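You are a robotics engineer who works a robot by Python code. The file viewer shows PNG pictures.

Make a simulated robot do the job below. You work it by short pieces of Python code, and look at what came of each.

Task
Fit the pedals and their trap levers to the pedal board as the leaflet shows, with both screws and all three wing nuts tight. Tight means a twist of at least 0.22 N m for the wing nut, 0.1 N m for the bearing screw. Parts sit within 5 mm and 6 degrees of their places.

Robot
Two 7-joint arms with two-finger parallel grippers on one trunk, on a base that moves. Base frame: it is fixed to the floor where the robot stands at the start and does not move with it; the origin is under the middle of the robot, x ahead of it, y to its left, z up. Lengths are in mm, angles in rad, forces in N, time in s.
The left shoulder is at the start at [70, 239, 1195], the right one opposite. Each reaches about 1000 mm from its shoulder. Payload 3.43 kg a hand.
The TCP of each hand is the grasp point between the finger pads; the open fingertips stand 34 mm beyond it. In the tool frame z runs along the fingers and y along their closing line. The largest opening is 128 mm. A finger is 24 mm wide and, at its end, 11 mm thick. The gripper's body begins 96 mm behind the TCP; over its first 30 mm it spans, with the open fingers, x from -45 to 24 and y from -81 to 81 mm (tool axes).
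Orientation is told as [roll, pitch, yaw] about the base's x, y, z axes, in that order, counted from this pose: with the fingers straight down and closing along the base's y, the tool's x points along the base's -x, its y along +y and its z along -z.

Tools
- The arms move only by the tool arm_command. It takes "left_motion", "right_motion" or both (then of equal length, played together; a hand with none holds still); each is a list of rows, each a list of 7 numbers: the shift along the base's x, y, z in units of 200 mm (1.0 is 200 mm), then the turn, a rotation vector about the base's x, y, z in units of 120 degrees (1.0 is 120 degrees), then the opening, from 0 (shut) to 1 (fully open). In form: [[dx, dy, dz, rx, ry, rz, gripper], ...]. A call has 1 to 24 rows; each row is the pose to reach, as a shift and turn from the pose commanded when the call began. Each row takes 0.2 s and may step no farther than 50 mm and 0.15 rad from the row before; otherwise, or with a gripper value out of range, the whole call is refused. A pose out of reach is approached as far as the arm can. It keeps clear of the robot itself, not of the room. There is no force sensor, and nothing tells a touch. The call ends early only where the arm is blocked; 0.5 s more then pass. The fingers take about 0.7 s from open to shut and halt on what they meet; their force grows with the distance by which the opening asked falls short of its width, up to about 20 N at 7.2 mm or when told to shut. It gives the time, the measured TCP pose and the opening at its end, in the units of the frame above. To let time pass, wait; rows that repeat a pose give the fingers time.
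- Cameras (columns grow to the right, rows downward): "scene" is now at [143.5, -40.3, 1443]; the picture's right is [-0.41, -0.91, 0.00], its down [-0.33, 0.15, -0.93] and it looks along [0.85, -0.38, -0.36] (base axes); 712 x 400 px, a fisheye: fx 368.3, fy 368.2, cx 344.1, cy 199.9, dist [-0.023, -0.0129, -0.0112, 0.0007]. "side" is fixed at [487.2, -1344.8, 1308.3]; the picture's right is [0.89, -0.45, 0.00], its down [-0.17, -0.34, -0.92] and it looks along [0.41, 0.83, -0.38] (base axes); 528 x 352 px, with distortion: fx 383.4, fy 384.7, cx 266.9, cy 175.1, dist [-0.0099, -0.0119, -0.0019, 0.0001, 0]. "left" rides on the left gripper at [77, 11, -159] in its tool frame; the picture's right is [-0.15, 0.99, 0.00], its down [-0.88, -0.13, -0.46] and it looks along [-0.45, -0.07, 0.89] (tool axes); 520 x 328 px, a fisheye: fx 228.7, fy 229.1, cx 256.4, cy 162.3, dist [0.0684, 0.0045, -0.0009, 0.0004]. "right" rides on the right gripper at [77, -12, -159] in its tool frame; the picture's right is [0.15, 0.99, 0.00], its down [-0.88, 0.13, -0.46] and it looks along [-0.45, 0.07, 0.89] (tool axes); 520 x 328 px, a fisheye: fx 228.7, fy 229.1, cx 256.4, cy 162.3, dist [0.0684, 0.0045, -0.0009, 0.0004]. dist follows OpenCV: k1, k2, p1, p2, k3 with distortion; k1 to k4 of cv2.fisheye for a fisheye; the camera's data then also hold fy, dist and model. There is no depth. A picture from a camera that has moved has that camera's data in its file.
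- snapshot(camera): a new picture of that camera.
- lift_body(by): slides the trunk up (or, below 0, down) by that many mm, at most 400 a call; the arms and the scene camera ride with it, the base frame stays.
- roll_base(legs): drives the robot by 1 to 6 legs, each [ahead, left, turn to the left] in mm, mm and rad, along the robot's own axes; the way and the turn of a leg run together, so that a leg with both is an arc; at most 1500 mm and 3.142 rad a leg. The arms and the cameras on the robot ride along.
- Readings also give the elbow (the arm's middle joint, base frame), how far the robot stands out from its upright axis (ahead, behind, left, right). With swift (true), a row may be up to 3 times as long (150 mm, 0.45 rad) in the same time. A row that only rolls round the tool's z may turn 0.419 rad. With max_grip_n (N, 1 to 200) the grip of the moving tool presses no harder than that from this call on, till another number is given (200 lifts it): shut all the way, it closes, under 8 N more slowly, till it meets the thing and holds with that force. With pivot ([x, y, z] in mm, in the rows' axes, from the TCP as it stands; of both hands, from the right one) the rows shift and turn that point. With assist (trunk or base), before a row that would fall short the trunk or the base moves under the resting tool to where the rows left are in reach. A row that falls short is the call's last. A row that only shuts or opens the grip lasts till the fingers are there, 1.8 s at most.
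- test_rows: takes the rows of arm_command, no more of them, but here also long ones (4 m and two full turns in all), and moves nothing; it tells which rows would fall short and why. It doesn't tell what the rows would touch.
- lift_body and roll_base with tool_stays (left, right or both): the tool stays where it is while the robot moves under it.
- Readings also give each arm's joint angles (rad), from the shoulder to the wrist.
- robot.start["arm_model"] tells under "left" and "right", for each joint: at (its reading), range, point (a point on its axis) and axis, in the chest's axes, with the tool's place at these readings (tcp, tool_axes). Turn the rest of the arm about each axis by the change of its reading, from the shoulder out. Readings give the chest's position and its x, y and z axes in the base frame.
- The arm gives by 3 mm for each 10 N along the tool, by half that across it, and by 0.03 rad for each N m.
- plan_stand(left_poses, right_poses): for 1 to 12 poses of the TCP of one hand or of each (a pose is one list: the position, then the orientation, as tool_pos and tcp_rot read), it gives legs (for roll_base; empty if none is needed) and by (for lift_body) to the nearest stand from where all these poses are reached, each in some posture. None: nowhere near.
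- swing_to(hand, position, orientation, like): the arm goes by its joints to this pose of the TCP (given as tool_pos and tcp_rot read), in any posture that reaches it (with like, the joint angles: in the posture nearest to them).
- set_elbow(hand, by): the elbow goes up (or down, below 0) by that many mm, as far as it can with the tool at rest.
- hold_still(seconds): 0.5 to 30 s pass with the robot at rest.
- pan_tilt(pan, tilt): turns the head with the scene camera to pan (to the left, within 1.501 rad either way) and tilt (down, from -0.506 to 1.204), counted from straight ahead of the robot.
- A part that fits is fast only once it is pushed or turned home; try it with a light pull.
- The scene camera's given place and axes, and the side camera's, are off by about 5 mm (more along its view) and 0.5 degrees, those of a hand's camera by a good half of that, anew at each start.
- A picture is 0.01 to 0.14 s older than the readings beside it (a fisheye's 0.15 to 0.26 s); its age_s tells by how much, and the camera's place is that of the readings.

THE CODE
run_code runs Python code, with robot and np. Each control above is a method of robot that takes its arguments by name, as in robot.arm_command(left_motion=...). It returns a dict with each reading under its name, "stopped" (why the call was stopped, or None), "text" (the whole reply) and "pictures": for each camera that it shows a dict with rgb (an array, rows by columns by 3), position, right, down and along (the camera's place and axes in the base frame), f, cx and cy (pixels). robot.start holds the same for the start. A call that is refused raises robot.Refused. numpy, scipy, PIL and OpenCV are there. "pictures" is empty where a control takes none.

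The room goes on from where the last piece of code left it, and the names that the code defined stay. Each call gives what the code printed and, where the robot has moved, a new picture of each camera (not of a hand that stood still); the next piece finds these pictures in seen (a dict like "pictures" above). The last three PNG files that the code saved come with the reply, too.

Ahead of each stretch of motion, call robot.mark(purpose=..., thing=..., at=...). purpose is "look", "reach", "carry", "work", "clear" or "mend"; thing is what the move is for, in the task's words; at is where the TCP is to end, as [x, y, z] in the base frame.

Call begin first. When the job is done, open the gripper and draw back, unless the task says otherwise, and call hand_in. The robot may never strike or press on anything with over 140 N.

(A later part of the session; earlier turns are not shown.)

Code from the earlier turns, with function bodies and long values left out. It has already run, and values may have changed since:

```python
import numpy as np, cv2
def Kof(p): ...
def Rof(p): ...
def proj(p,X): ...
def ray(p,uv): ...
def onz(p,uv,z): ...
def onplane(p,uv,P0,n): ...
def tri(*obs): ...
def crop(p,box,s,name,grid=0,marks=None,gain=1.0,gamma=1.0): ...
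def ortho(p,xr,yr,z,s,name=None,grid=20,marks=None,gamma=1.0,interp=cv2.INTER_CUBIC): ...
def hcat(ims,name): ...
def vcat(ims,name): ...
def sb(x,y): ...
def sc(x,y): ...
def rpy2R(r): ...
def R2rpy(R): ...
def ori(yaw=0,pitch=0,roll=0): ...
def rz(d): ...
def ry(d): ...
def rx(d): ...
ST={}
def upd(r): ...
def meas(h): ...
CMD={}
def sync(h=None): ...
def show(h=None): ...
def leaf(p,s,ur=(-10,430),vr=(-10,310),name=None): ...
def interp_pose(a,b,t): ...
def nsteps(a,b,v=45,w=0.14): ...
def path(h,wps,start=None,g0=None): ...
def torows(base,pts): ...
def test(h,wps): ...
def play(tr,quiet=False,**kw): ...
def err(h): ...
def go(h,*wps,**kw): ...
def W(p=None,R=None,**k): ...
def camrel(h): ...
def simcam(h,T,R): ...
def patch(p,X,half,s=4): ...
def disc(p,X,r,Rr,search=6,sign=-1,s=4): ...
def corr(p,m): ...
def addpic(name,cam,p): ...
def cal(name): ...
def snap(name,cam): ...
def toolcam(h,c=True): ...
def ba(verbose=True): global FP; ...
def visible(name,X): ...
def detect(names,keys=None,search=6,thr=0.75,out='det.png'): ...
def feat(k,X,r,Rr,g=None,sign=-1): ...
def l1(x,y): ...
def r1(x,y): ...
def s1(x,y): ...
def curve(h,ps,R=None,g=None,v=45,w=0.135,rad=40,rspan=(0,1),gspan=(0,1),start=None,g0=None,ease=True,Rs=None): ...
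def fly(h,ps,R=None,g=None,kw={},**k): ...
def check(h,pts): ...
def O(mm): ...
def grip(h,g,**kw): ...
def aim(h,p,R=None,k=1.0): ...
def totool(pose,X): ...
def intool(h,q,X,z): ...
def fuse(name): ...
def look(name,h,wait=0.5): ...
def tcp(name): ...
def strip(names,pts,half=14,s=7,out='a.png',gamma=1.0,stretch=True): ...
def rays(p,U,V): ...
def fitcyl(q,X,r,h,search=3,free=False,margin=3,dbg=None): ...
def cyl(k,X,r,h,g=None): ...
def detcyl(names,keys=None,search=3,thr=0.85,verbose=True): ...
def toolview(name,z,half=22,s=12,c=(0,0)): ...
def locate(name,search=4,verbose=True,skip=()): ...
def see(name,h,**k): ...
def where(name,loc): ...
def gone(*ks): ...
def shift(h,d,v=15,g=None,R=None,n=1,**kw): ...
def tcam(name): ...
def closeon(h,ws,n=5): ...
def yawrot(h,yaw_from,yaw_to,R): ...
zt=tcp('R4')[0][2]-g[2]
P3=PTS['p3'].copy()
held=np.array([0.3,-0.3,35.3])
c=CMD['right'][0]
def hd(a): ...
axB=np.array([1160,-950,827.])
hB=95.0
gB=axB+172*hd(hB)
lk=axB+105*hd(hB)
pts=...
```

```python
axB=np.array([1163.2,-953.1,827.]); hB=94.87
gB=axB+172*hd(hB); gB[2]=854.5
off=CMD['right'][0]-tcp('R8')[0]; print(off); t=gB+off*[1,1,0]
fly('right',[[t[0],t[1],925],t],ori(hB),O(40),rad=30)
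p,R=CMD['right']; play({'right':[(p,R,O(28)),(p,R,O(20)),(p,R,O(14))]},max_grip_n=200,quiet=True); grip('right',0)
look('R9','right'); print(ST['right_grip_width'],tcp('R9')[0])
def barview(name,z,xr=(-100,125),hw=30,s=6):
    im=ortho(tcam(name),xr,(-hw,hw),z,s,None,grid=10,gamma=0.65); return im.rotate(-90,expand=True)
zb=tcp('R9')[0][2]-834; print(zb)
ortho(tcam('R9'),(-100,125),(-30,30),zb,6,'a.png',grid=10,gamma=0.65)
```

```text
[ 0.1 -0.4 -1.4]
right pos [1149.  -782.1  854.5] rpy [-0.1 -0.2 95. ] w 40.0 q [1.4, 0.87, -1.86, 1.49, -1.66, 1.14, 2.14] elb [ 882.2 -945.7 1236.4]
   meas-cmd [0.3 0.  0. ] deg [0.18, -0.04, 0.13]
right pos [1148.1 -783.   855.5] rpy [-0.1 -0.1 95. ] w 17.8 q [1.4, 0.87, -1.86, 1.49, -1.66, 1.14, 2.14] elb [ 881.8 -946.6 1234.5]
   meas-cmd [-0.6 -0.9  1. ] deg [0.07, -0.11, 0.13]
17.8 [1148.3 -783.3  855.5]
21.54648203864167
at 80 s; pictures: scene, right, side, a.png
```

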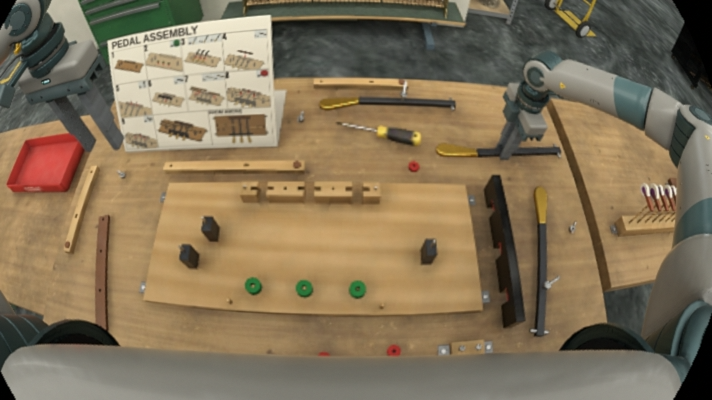

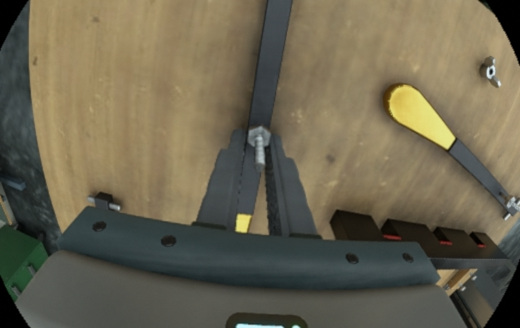

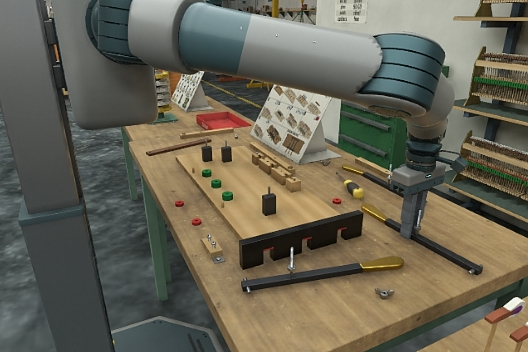

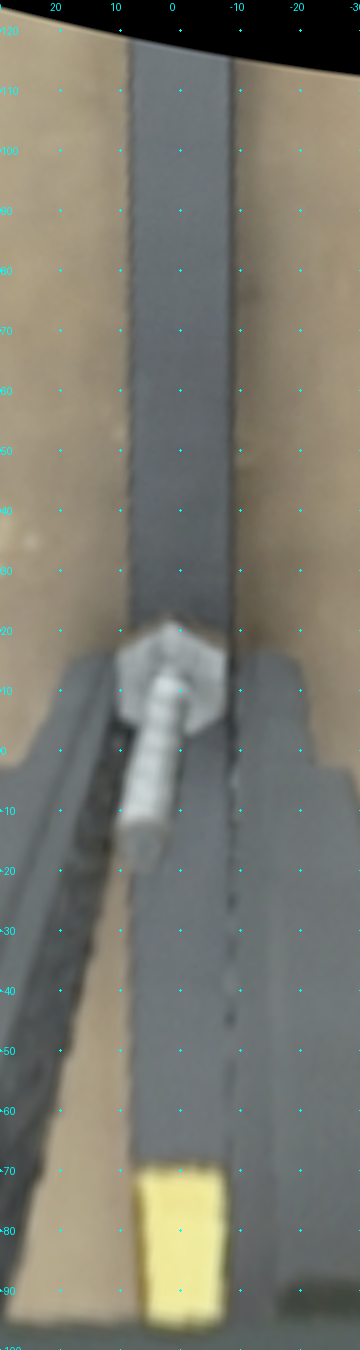

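```python
BY=-0.3
slots={'L':np.array([1016.0,-238.0,861]),'M':np.array([1015.6,-333.2,861]),'R':np.array([1015.1,-428.6,861])}
cyl('gp3',[819.9,-427.1,837.8],15,16,'board')
axT=np.array([169.3,-0.4,zb+7]); Rp=ori(180+BY)
t=slots['L']-Rp@axT; print(t)
robot.mark(purpose='carry',thing='left pedal',at=list(t))
c=CMD['right'][0]
pts=curve('right',[[c[0],c[1],985],[t[0],t[1],985],t+[0,0,30]],Rp,rad=55,rspan=(0.12,0.85),v=40)
if check('right',pts):
    play({'right':pts}); see('R10','right',skip=('gp1',))
    print(slots['L']-where('R10',axT))
    hcat([ortho(tcam(n),(-100,125),(-30,30),zb,4.5,None,grid=10,gamma=0.65) for n in('R9','R10')],'a.png')
```

```text
[ 846.7 -237.5  889.5]
22 rows: every row is in reach
right pos [ 846.4 -237.6  920. ] rpy [ -0.2   0.1 179.4] w 17.8 q [1.45, -0.18, -1.86, 1.94, -1.79, 1.36, 2.17] elb [ 998.  -530.5 1230.3]
   meas-cmd [-0.3 -0.1  0.5] deg [0.17, -0.06, -0.31]
R10 marks {'cap0': 0.2, 'cap1': 0.0, 'dR': 0.3, 'gp2': 0.1, 'gp3': 0.2}
   tcp [ 846.2 -237.5  919.6] rpy [-0.16, 0.0, 179.37] cmd [ 846.7 -237.5  919.5]
[  0.5   0.8 -30. ]
at 86 s; pictures: scene, right, side, a.png
```

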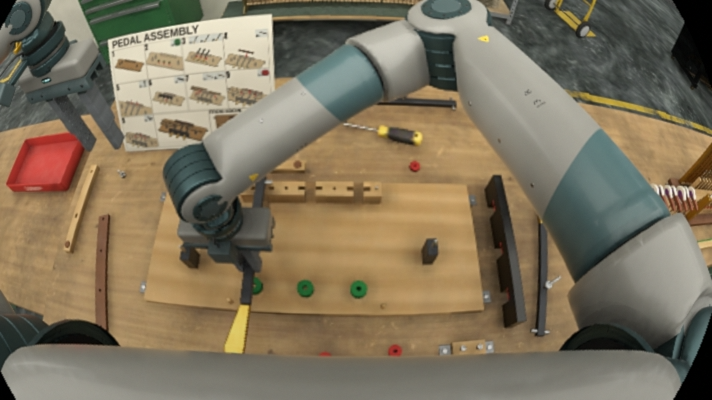

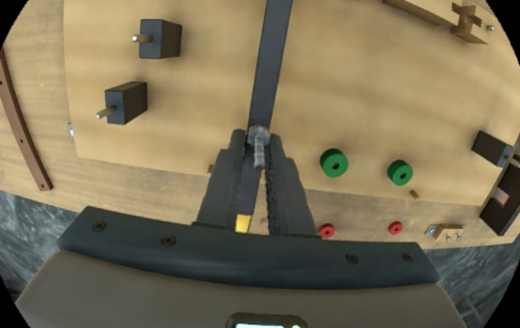

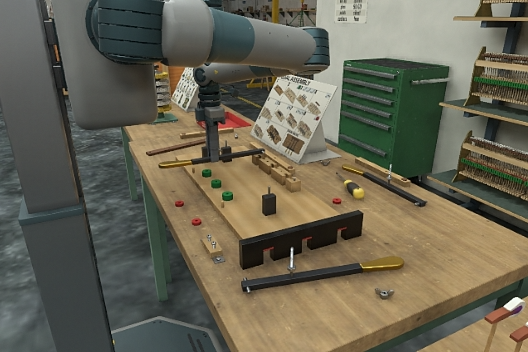

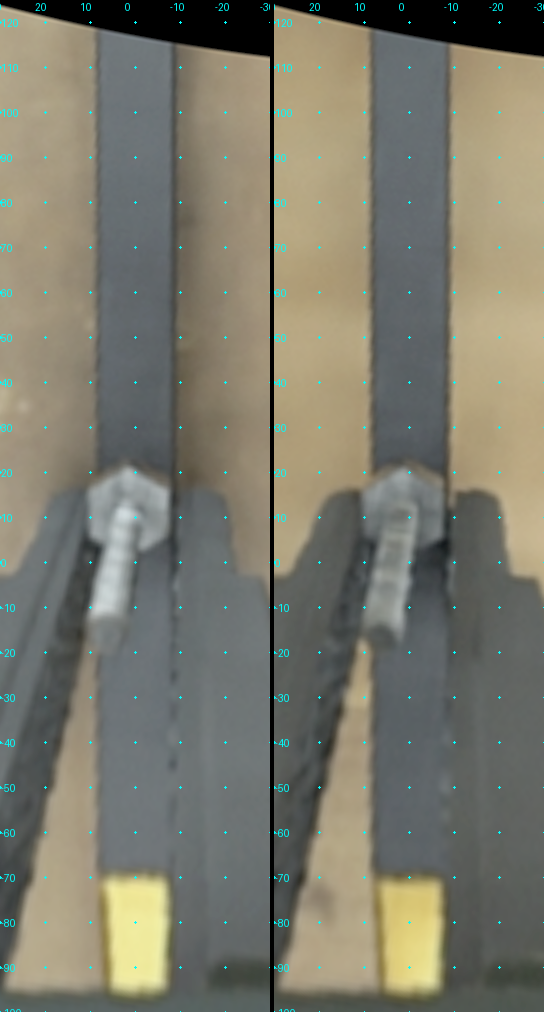

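```python
snap('L16','left'); locate('L16',skip=('gp1','sL')); snap('D1','side')
def axpts(n,axT): return [where(n,axT+np.array(d)) for d in([0,21.5,0],[0,-21.5,0],[-10+20,9,-7],[10,-9,-7])]
m=axpts('R10',axT)
def around(n,X,half,s,marks=None,gamma=0.8,grid=0):
    q=cal(n); u,v=np.round(proj(q,X)).astype(int)
    return crop(q,(u-half,v-half,u+half,v+half),s,None,grid=grid,marks=None if marks is None else proj(q,marks),gamma=gamma)
hcat([around('L16',m[0],30,12,m),around('D1',m[0],30,12,m)],'a.png')
```

```text
L16 marks {'r1': 0.1, 'r2': 0.2, 'r3': 0.1, 'cap2': 0.1, 'cap3': 0.1, 'la_mid': 0.1, 'la_end': 0.1, 'hL': 0.1, 'hR': 0.2}
   tcp [ 938.6  -41.3 1159.5] rpy [-0.04, 0.17, -0.12] cmd [ 936.6  -41.8 1159.5]
at 86 s; pictures: a.png
```

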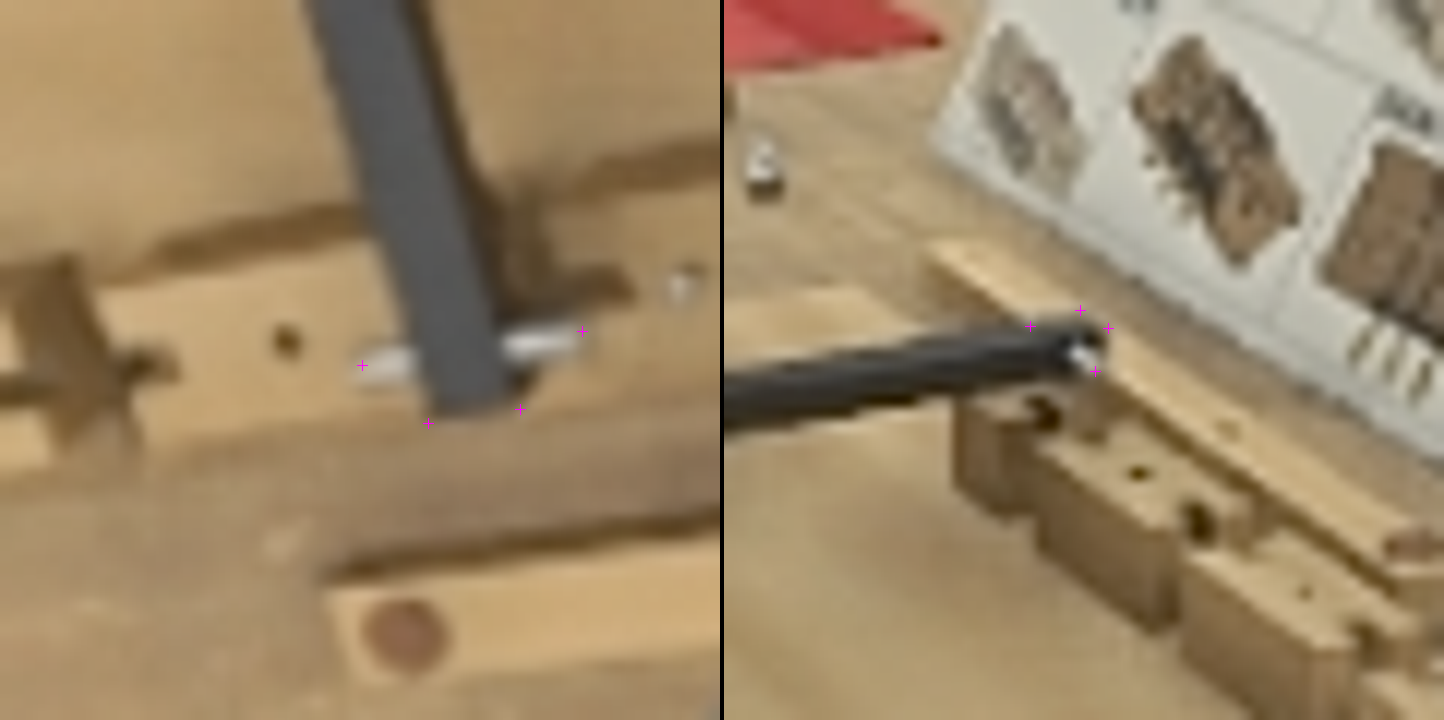

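```python
go('right',W(None,rz(0.2)@CMD['right'][1],d=[0.2,0.3,-12],v=8))
see('R11','right',skip=('gp1',)); print(slots['L']-where('R11',axT))
snap('L17','left'); locate('L17',skip=('gp1','sL'),verbose=False); snap('D1','side')
m=axpts('R11',axT)
hcat([around('L17',m[0],30,12,m),around('D1',m[0],30,12,m)],'a.png')
```

```text
right pos [ 847.1 -237.5  907.8] rpy [ -0.1   0.  180. ] w 17.8 q [1.43, -0.18, -1.88, 1.92, -1.81, 1.35, 2.16] elb [ 998.5 -530.1 1224.1]
   meas-cmd [ 0.2 -0.3  0.3] deg [0.06, -0.0, 0.07]
R11 marks {'cap0': 0.1, 'cap1': 0.1, 'dR': 0.3, 'gp2': 0.1, 'gp3': 0.2}
   tcp [ 847.4 -237.7  907.8] rpy [-0.09, -0.02, 179.89] cmd [ 846.9 -237.2  907.5]
[ -0.7  -0.4 -18.2]
at 88 s; pictures: scene, right, side, a.png
```

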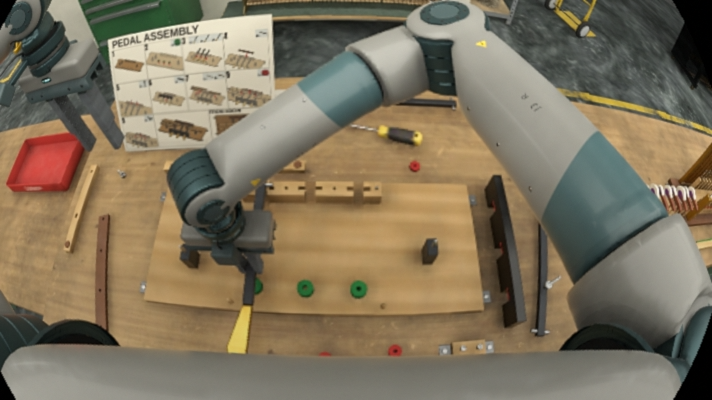

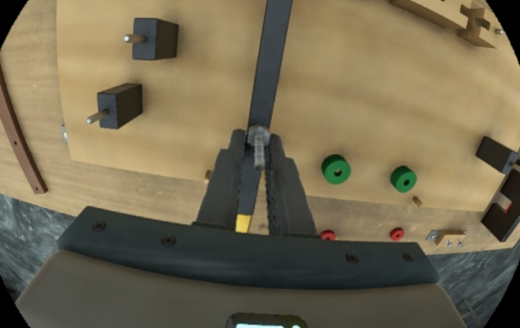

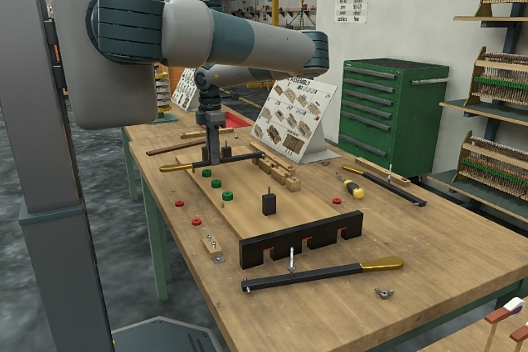

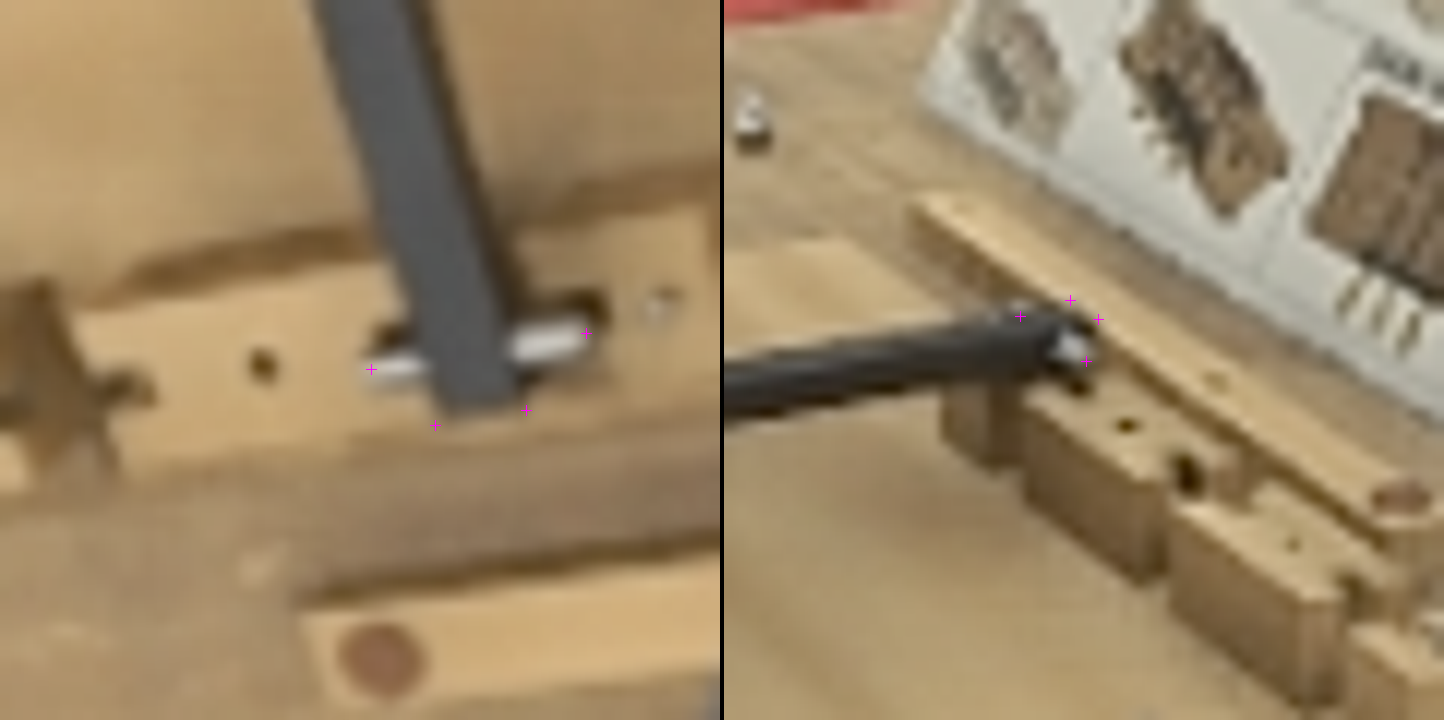

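```python
go('right',W(d=[-0.7,-0.2,-2]),W(d=[0,0,-16.5],v=4))
see('R12','right',skip=('gp1',)); print(slots['L']-where('R12',axT))
snap('L17','left'); locate('L17',skip=('gp1','sL'),verbose=False); snap('D1','side')
m=axpts('R12',axT)
hcat([around('L17',m[0],30,12,m),around('D1',where('R12',[50,0,30]),50,8,m),ortho(tcam('R12'),(-100,125),(-30,30),zb,4.5,None,grid=10,gamma=0.65)],'a.png')
```

```text
right pos [ 846.2 -238.1  889.3] rpy [ -0.1   0.  180. ] w 17.8 q [1.4, -0.18, -1.91, 1.91, -1.84, 1.34, 2.15] elb [ 995.9 -530.1 1213. ]
   meas-cmd [-0.  -0.7  0.3] deg [0.06, -0.0, 0.07]
R12 marks {'cap0': 0.1, 'dR': 0.4, 'gp2': 0.0, 'gp3': 0.1}
   tcp [ 846.5 -237.9  889. ] rpy [-0.06, -0.09, 179.87] cmd [ 846.2 -237.4  889. ]
[ 0.2 -0.2  0.8]
at 90 s; pictures: scene, right, side, a.png
```

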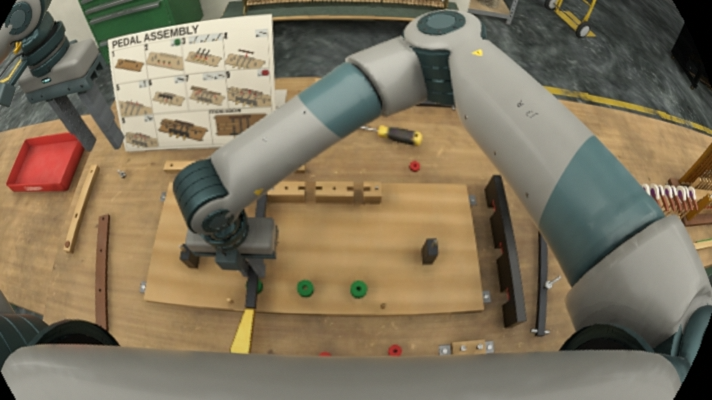

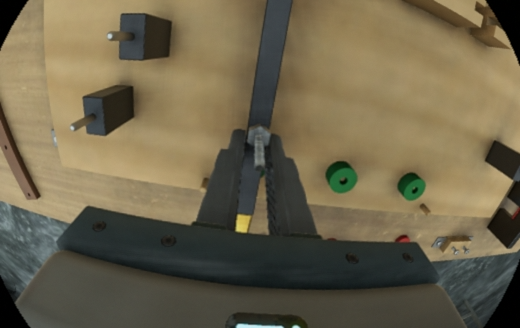

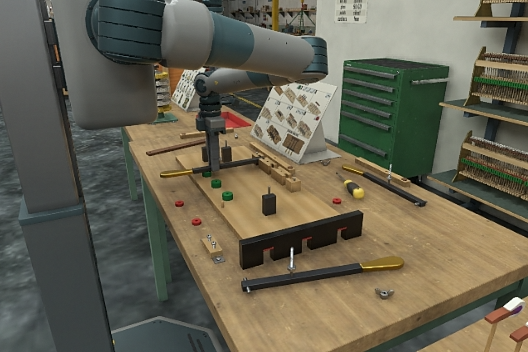

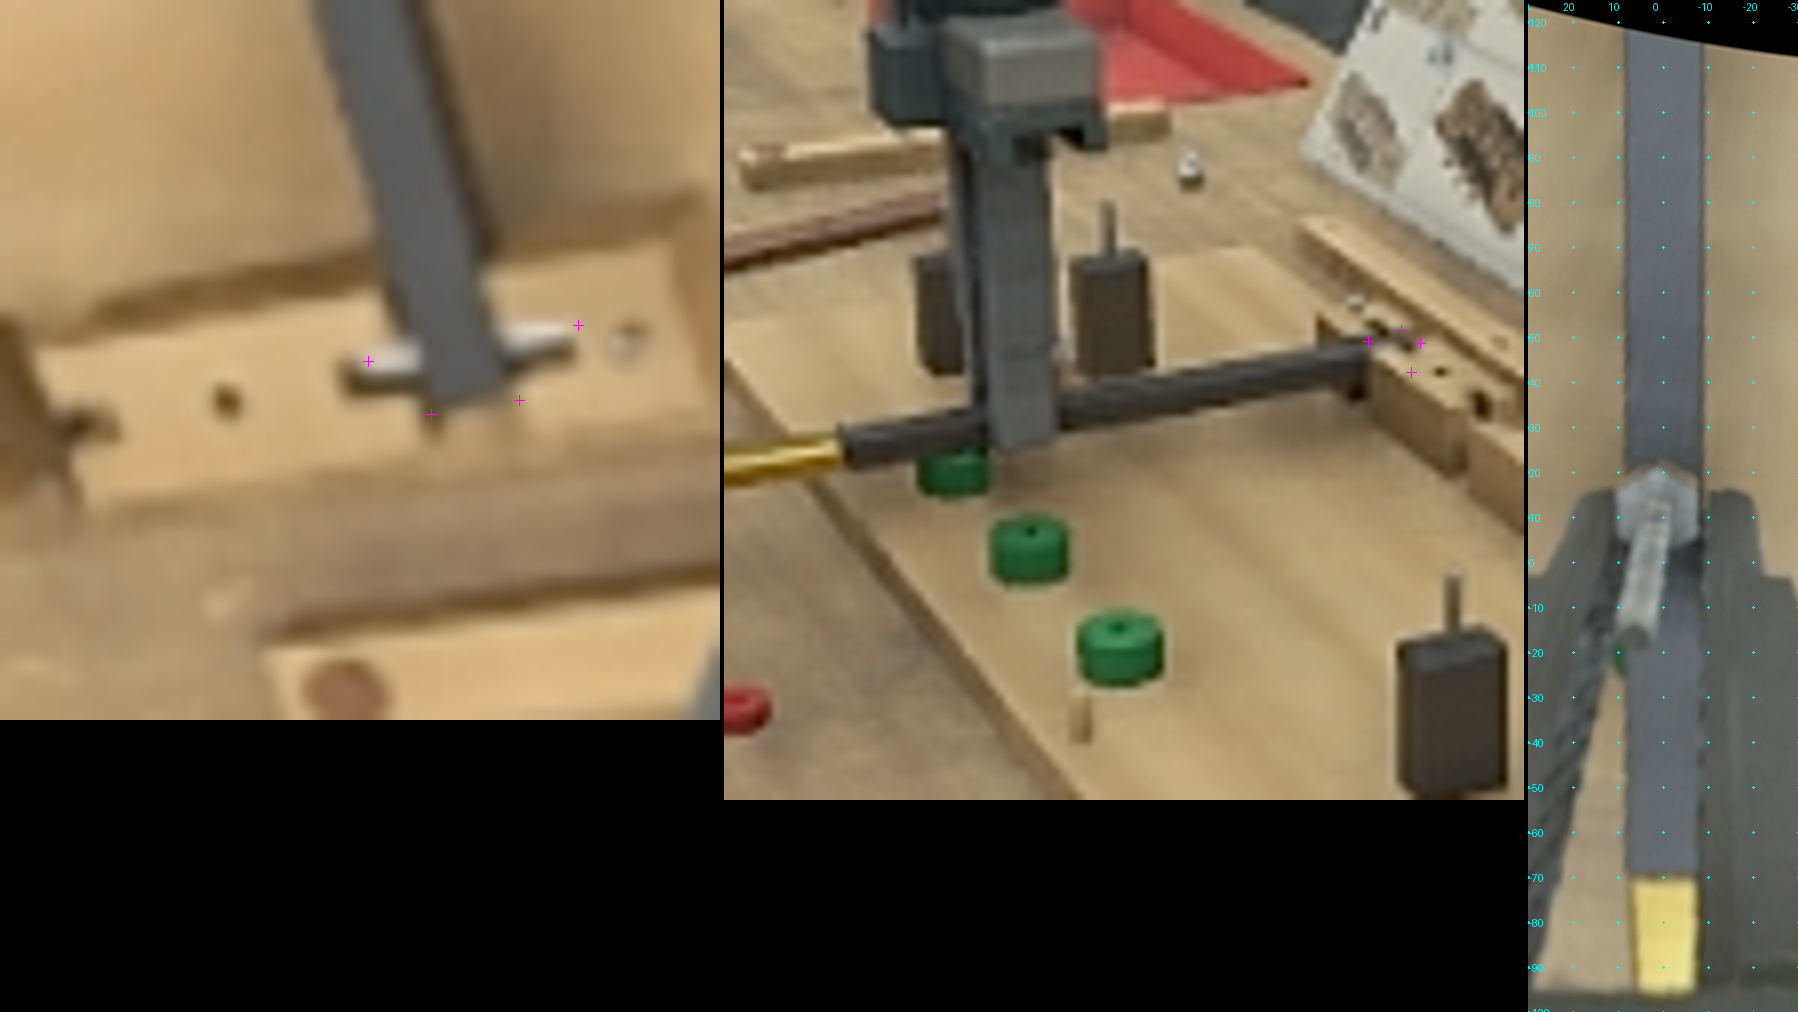

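```python
gone('gp1')
robot.mark(purpose='clear',thing='left pedal',at=list(CMD['right'][0]+[0,0,100]))
p,R=CMD['right']; play({'right':[(p,R,O(30)),(p,R,O(50)),(p,R,O(50))]},quiet=True); c=p
axC=np.array([1298,-677,827.]); hC=89.8
gC=axC+172*hd(hC); gC[2]=854.5
robot.mark(purpose='reach',thing='right pedal',at=list(gC))
pts=curve('right',[[c[0],c[1],1000],[gC[0],gC[1],990],gC+[0,0,40]],ori(hC),O(50),rad=45,rspan=(0.15,0.85))
if check('right',pts):
    play({'right':pts}); see('R13','right')
    ortho(cal('R13'),(1260,1400),(-690,-330),834,4.5,'a.png',grid=10,gamma=0.7)
```

```text
18 rows: every row is in reach
right pos [1298.1 -504.2  895.7] rpy [-0.1  0.2 89.8] w 50.2 q [1.39, 0.14, -1.71, 0.75, -1.57, 1.32, 2.19] elb [1012.5 -670.1 1216.4]
   meas-cmd [-0.5  0.8  1.2] deg [-0.17, -0.11, 0.04]
R13 marks {'r3': 0.1, 'sR': 0.1, 'gp3': 0.1}
   tcp [1299.  -504.8  893.9] rpy [-0.24, 0.12, 89.64] cmd [1298.6 -505.   894.5]
at 96 s; pictures: scene, right, side, a.png
```

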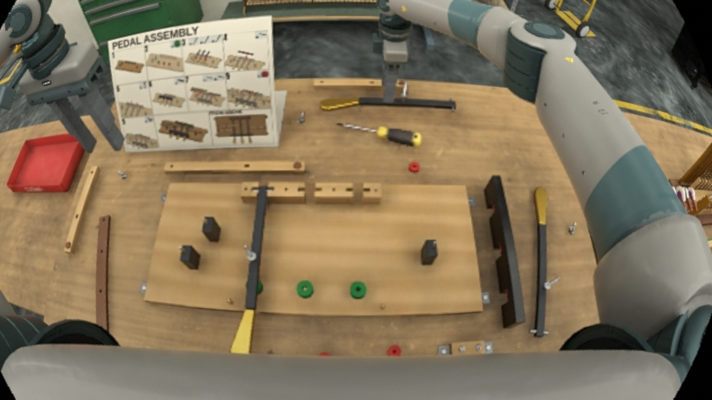

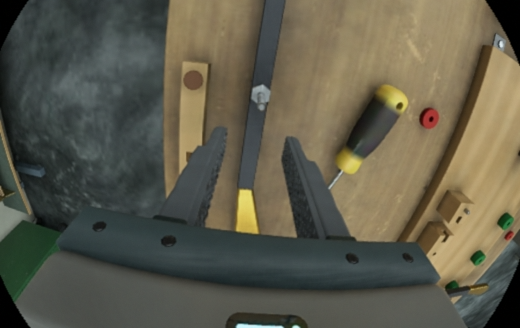

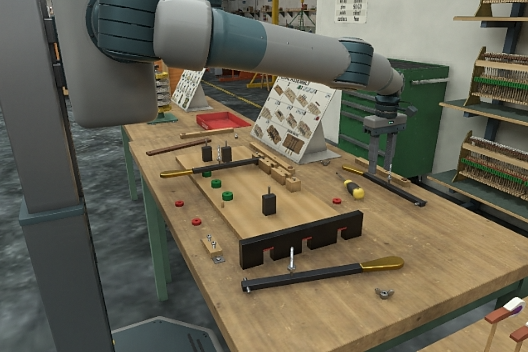

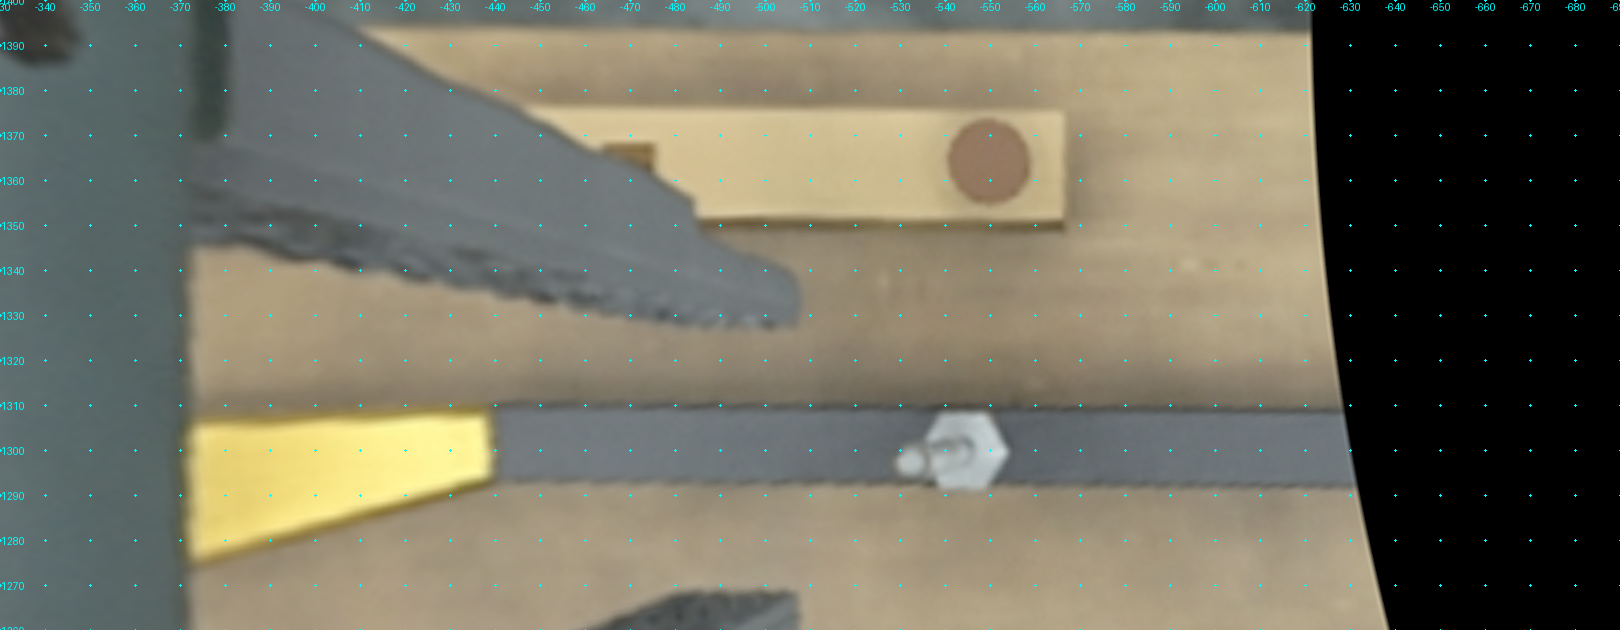

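```python
def junction(name,zb,x0=-69):
    q=tcam(name); xs=np.arange(x0-9,x0+9,0.1); v=[]
    for y in(-4,-2,0,2,4):
        uv=proj(q,np.stack([xs,y+0*xs,zb+0*xs],1)).astype(np.float32)
        c=cv2.remap(q['rgb'].astype(np.float32),uv[None,:,0],uv[None,:,1],cv2.INTER_CUBIC)[0]; v.append(c[:,0])
    v=np.mean(v,0); mid=(v[:20].mean()+v[-20:].mean())/2
    return xs[np.where(v>mid)[0].max()]
print('ref',junction('R9',21.5),junction('R10',21.5))
def grab(h):
    p,R=CMD[h]; play({h:[(p,R,O(28)),(p,R,O(20)),(p,R,O(14))]},max_grip_n=200,quiet=True); grip(h,0,quiet=True)
gC=np.array([1301.0,-507.8,854.5]); d=gC-tcp('R13')[0]
fly('right',[CMD['right'][0]+d*[1,1,0.3],CMD['right'][0]+d],g=O(40))
grab('right'); see('R14','right'); print(ST['right_grip_width'])
zb=tcp('R14')[0][2]-834; J=junction('R14',zb); print(zb,J)
assert 16.5<ST['right_grip_width']<19
axT=np.array([J+238.5,-0.4,zb+7]); t=slots['R']-Rp@axT
robot.mark(purpose='carry',thing='right pedal',at=list(t))
c=CMD['right'][0]
pts=curve('right',[[c[0],c[1],965],[t[0]+10,t[1],965],t+[0,0,19]],Rp,rad=50,rspan=(0.14,0.8),v=40)
if check('right',pts):
    play({'right':pts}); see('R15','right',skip=('gp3',))
    print(slots['R']-where('R15',axT),junction('R15',zb))
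    snap('L17','left'); locate('L17',skip=('sR',),verbose=False); snap('D1','side'); m=axpts('R15',axT)
    hcat([around('L17',m[0],30,12,m),around('D1',m[0],30,12,m)]+[ortho(tcam(n),(-100,125),(-30,30),zb,3.2,None,grid=10,gamma=0.65) for n in('R14','R15')],'a.png')
```

```text
ref -70.40000000000043 -71.0000000000004
right pos [1300.5 -508.6  855.8] rpy [ 0.   0.2 89.7] w 39.8 q [1.33, 0.1, -1.71, 0.62, -1.58, 1.28, 2.12] elb [1003.  -645.6 1189. ]
   meas-cmd [-0.1 -0.6  0.7] deg [-0.17, 0.0, -0.07]
R14 marks {'r3': 0.1}
   tcp [1301.2 -507.8  855.1] rpy [-0.15, 0.25, 89.67] cmd [1300.6 -508.   855.1]
18.0
21.055465813977435 -69.70000000000047
19 rows: every row is in reach
right pos [ 847.7 -427.6  909.3] rpy [  0.1   0.  179.6] w 18.0 q [1.4, 0.26, -1.93, 2.36, -1.98, 1.42, 2.17] elb [1000.3 -720.  1213. ]
   meas-cmd [1.4 0.5 1.2] deg [-0.11, 0.0, -0.08]
R15 marks {'gp2': 0.1}
   tcp [ 847.5 -428.4  908.4] rpy [-0.0, 0.05, 179.53] cmd [ 846.3 -428.1  908.1]
[ -1.3   0.8 -19.5] -70.30000000000044
at 104 s; pictures: scene, right, side, a.png
```

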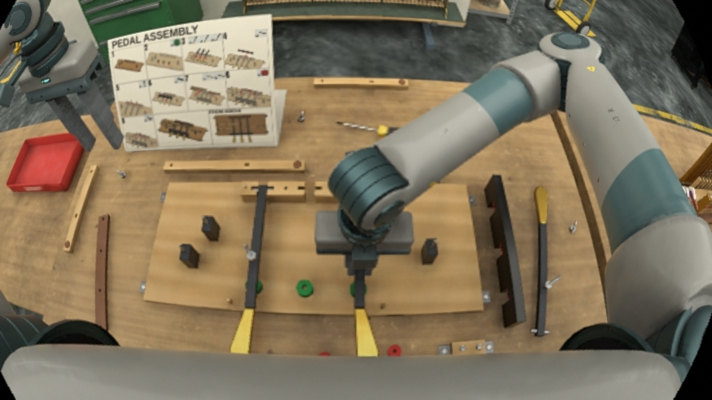

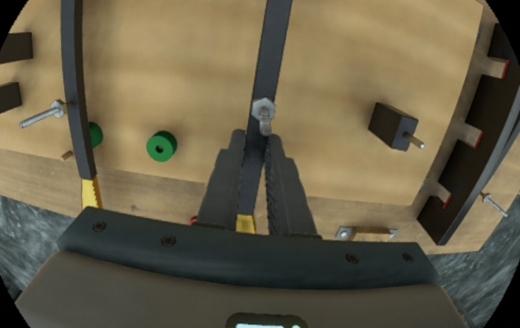

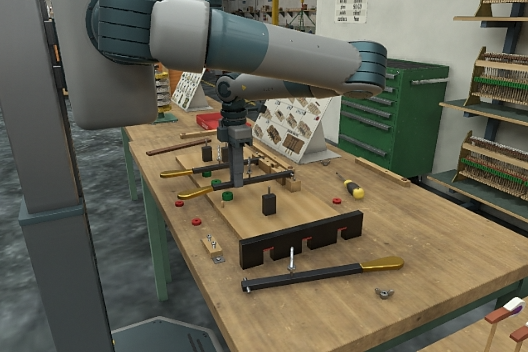

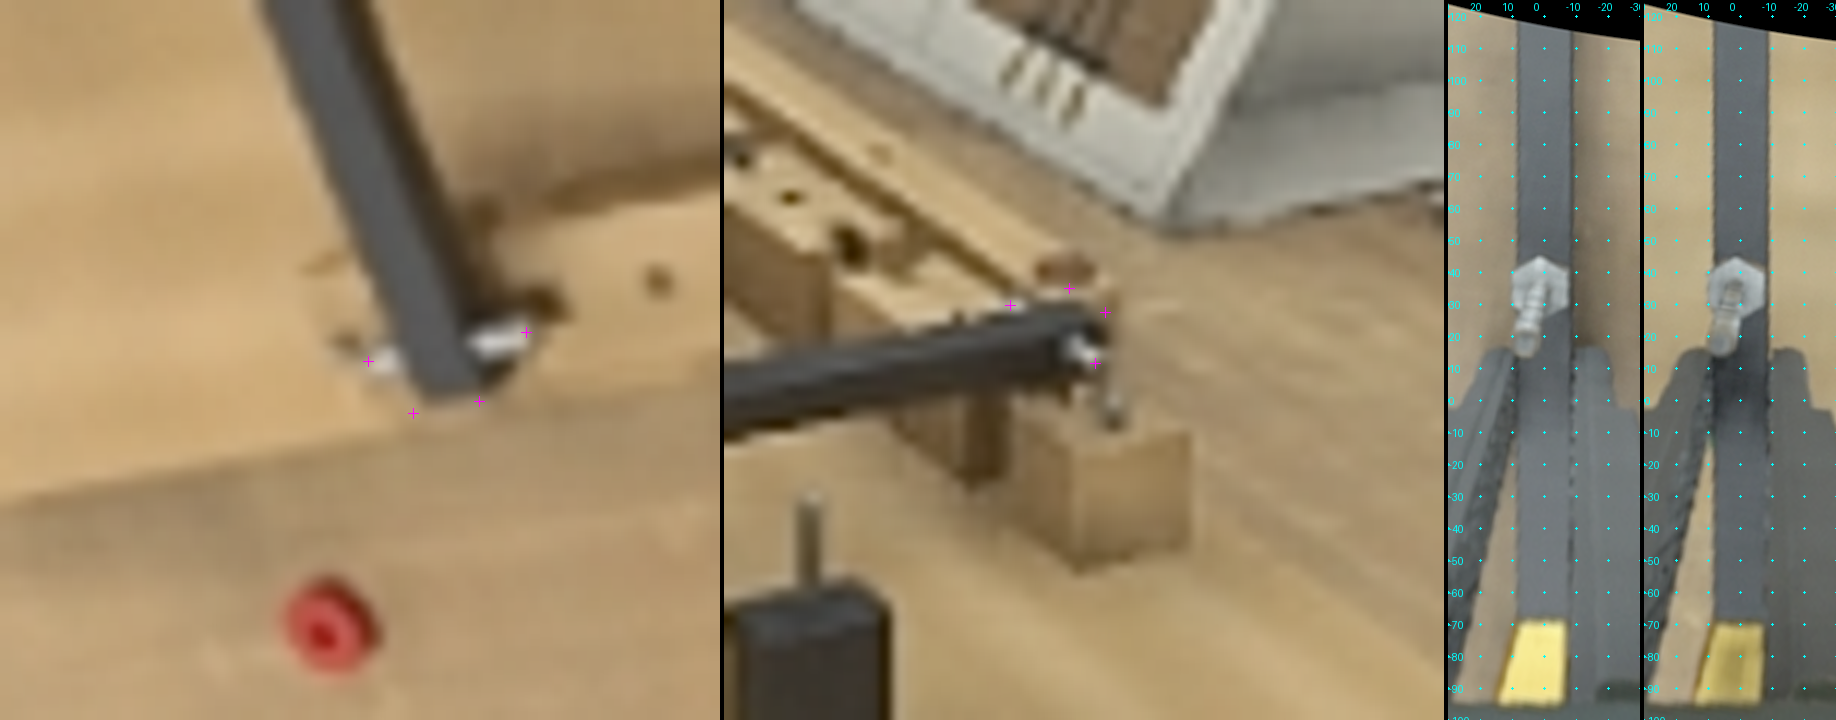

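```python
axT[0]=J+239.7
go('right',W(d=[-2.3,0.6,-2.5],n=2),W(d=[0,0,-17.3],v=4))
see('R16','right',skip=('gp3',)); print(slots['R']-where('R16',axT),junction('R16',zb))
snap('L17','left'); locate('L17',skip=('sR',),verbose=False); snap('D1','side'); m=axpts('R16',axT)
hcat([around('L17',m[0],30,12,m),around('D1',where('R16',[50,0,30]),60,6,m),ortho(tcam('R16'),(-100,125),(-30,30),zb,3.2,None,grid=10,gamma=0.65)],'a.png')
```

```text
right pos [ 843.5 -427.7  890.1] rpy [ -0.1   0.3 179.6] w 18.0 q [1.36, 0.26, -1.96, 2.34, -2.04, 1.41, 2.17] elb [ 997.5 -719.4 1200.4]
   meas-cmd [-0.5 -0.2  1.8] deg [0.06, -0.34, -0.08]
R16 marks {'gp2': 0.1}
   tcp [ 844.5 -428.   889.4] rpy [-0.1, 0.41, 179.57] cmd [ 844.  -427.5  888.3]
[ 0.4  0.2 -1.5] -70.10000000000045
at 106 s; pictures: scene, right, side, a.png
```

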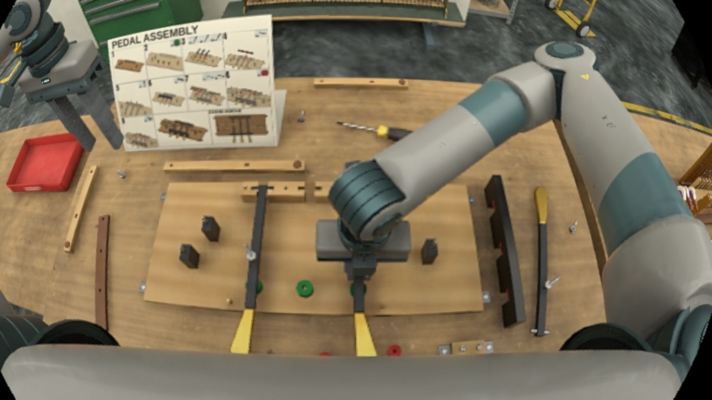

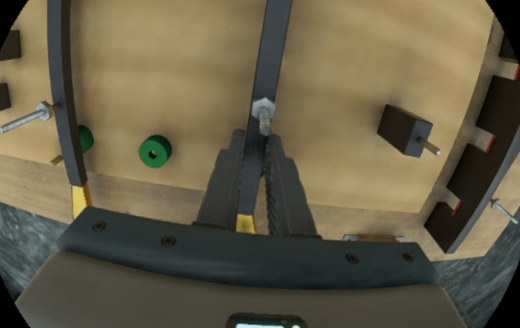

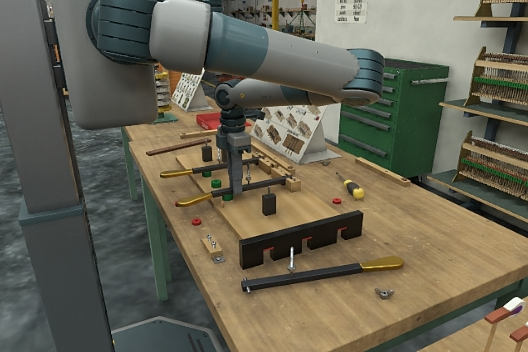

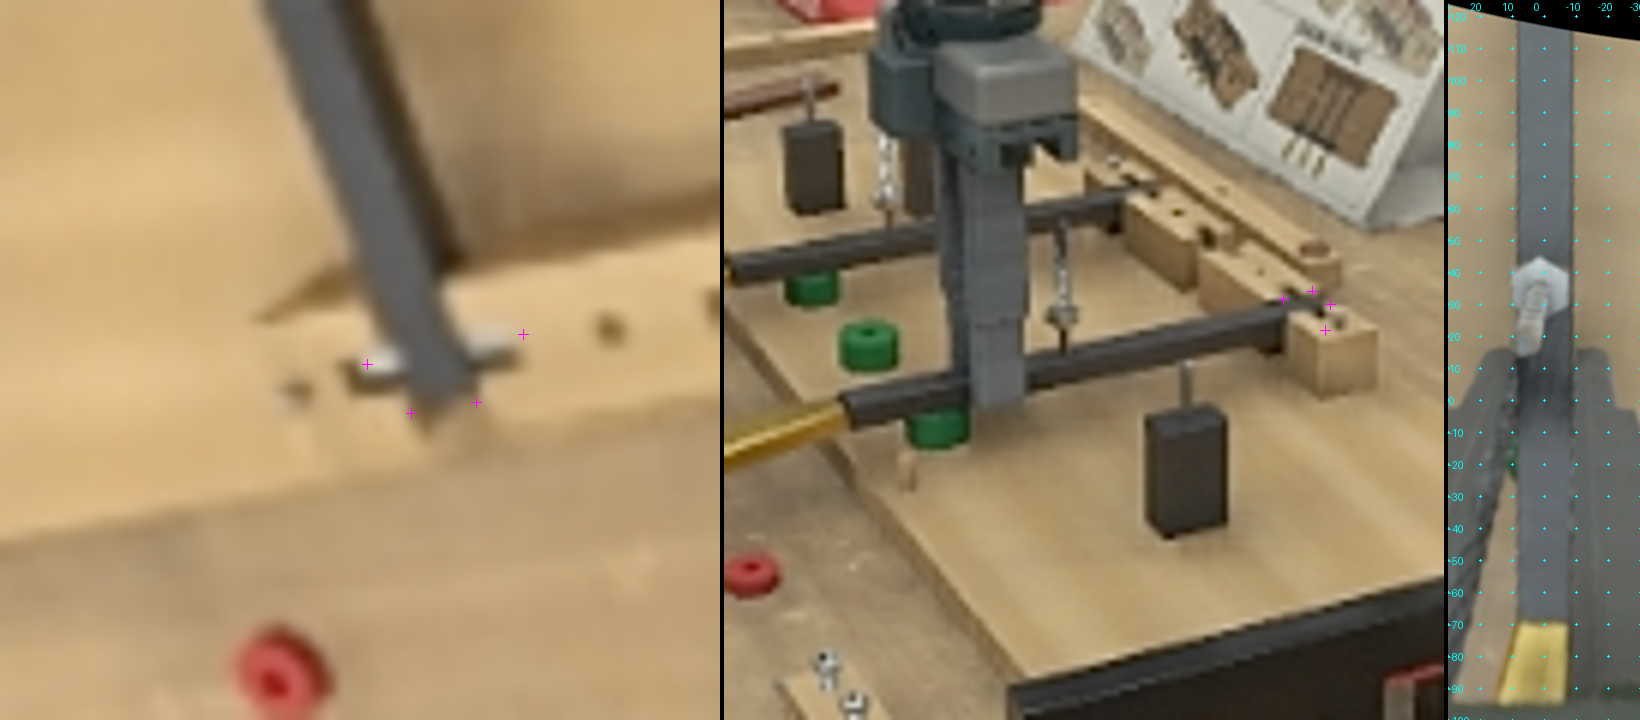

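```python
gone('gp3')
robot.mark(purpose='clear',thing='right pedal',at=list(CMD['right'][0]+[0,0,100]))
p,R=CMD['right']; play({'right':[(p,R,O(30)),(p,R,O(50)),(p,R,O(50))]},quiet=True); c=p
axA=np.array([721,-786,827.]); hA=-12.9
gA=axA+170*hd(hA); gA[2]=854.5
robot.mark(purpose='reach',thing='middle pedal',at=list(gA))
pts=curve('right',[[c[0],c[1],990],[gA[0],gA[1],980],gA+[0,0,45]],ori(hA+180),O(50),rad=45,rspan=(0.15,0.85))
if check('right',pts):
    play({'right':pts}); see('R17','right')
    ortho(cal('R17'),(780,1020),(-950,-690),834,4,'a.png',grid=10,gamma=0.7)
```

```text
14 rows: right hand would fall short: row 4, 5, 6, 7, 8, 9, 10, 11, 12, 13 (row 4: joint 4 at its end (1 is at the shoulder); short by 12.0 mm and 0.0 rad; another posture of the arm reaches the last pose; with assist the robot looks for a place from which the rows are in reach)
at 108 s; pictures: scene, right, side
```

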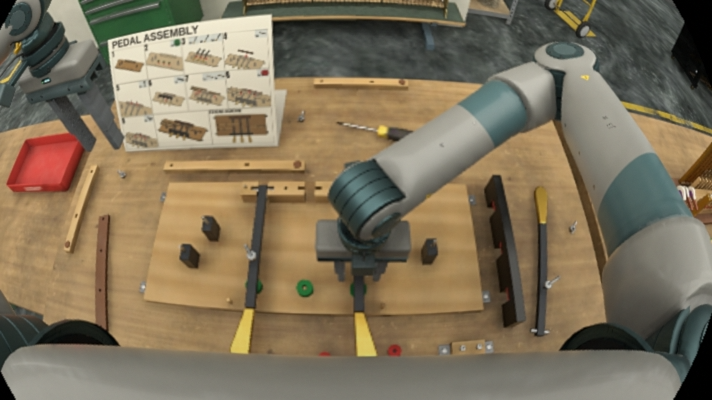

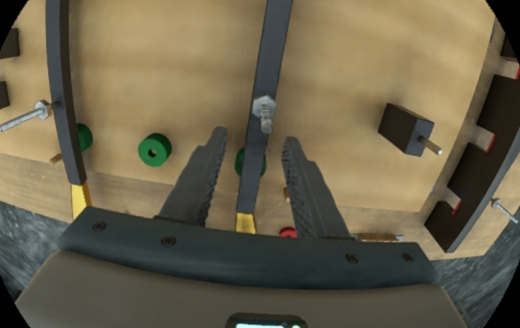

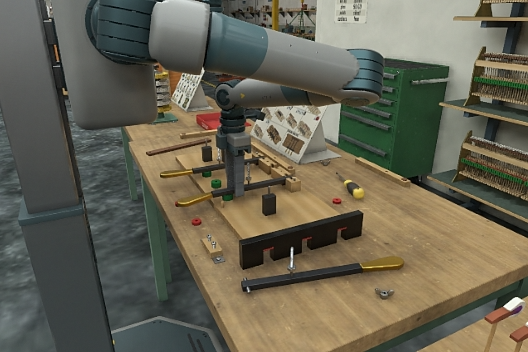

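```python
robot.mark(purpose='clear',thing='right pedal',at=[c[0]+15,c[1]-10,990])
fly('right',[[c[0],c[1],950],[c[0]+30,c[1]-10,990]],rad=25)
robot.mark(purpose='reach',thing='middle pedal',at=list(gA))
r=upd(robot.roll_base(legs=[[-150,0,0]],tool_stays='right')); print(r['stopped'],r['robot x, y, heading']); sync(); show()
pts=curve('right',[[gA[0],gA[1],980],gA+[0,0,45]],ori(hA+180),O(50),rad=45,rspan=(0.0,0.85))
if check('right',pts):
    play({'right':pts}); see('R17','right')
    ortho(cal('R17'),(780,1020),(-950,-690),834,4,'a.png',grid=10,gamma=0.7)
```

```text
right pos [ 872.9 -437.7  991.6] rpy [  0.   -0.2 179.7] w 50.1 q [1.55, 0.32, -1.79, 2.39, -1.76, 1.43, 2.09] elb [1002.  -743.2 1285.5]
   meas-cmd [-1.1 -0.2  1.6] deg [0.0, 0.17, -0.02]
None [365.3, -403.5, -0.003]
left pos [ 786.3  -43.5 1159.5] rpy [-0.1  0.2 -0.2] w 47.7 q [1.86, 1.24, -1.59, 2.31, 1.82, -1.7, 1.07] elb [ 598.9  232.1 1347. ]
right pos [ 872.4 -436.6  989.9] rpy [  0.1  -0.2 179.7] w 50.1 q [1.57, 0.39, -1.76, 1.98, -1.66, 1.39, 1.6] elb [ 844.9 -770.9 1289.4]
12 rows: every row is in reach
right pos [ 886.6 -826.6  898.8] rpy [  0.2   0.  167. ] w 50.1 q [1.49, 1.15, -1.92, 1.88, -1.74, 1.18, 1.0] elb [  636.7 -1018.5  1272.2]
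   meas-cmd [-0.1 -2.6 -0.7] deg [-0.17, 0.04, -0.08]
R17 no landmarks
at 117 s; pictures: scene, right, left, side, a.png
```

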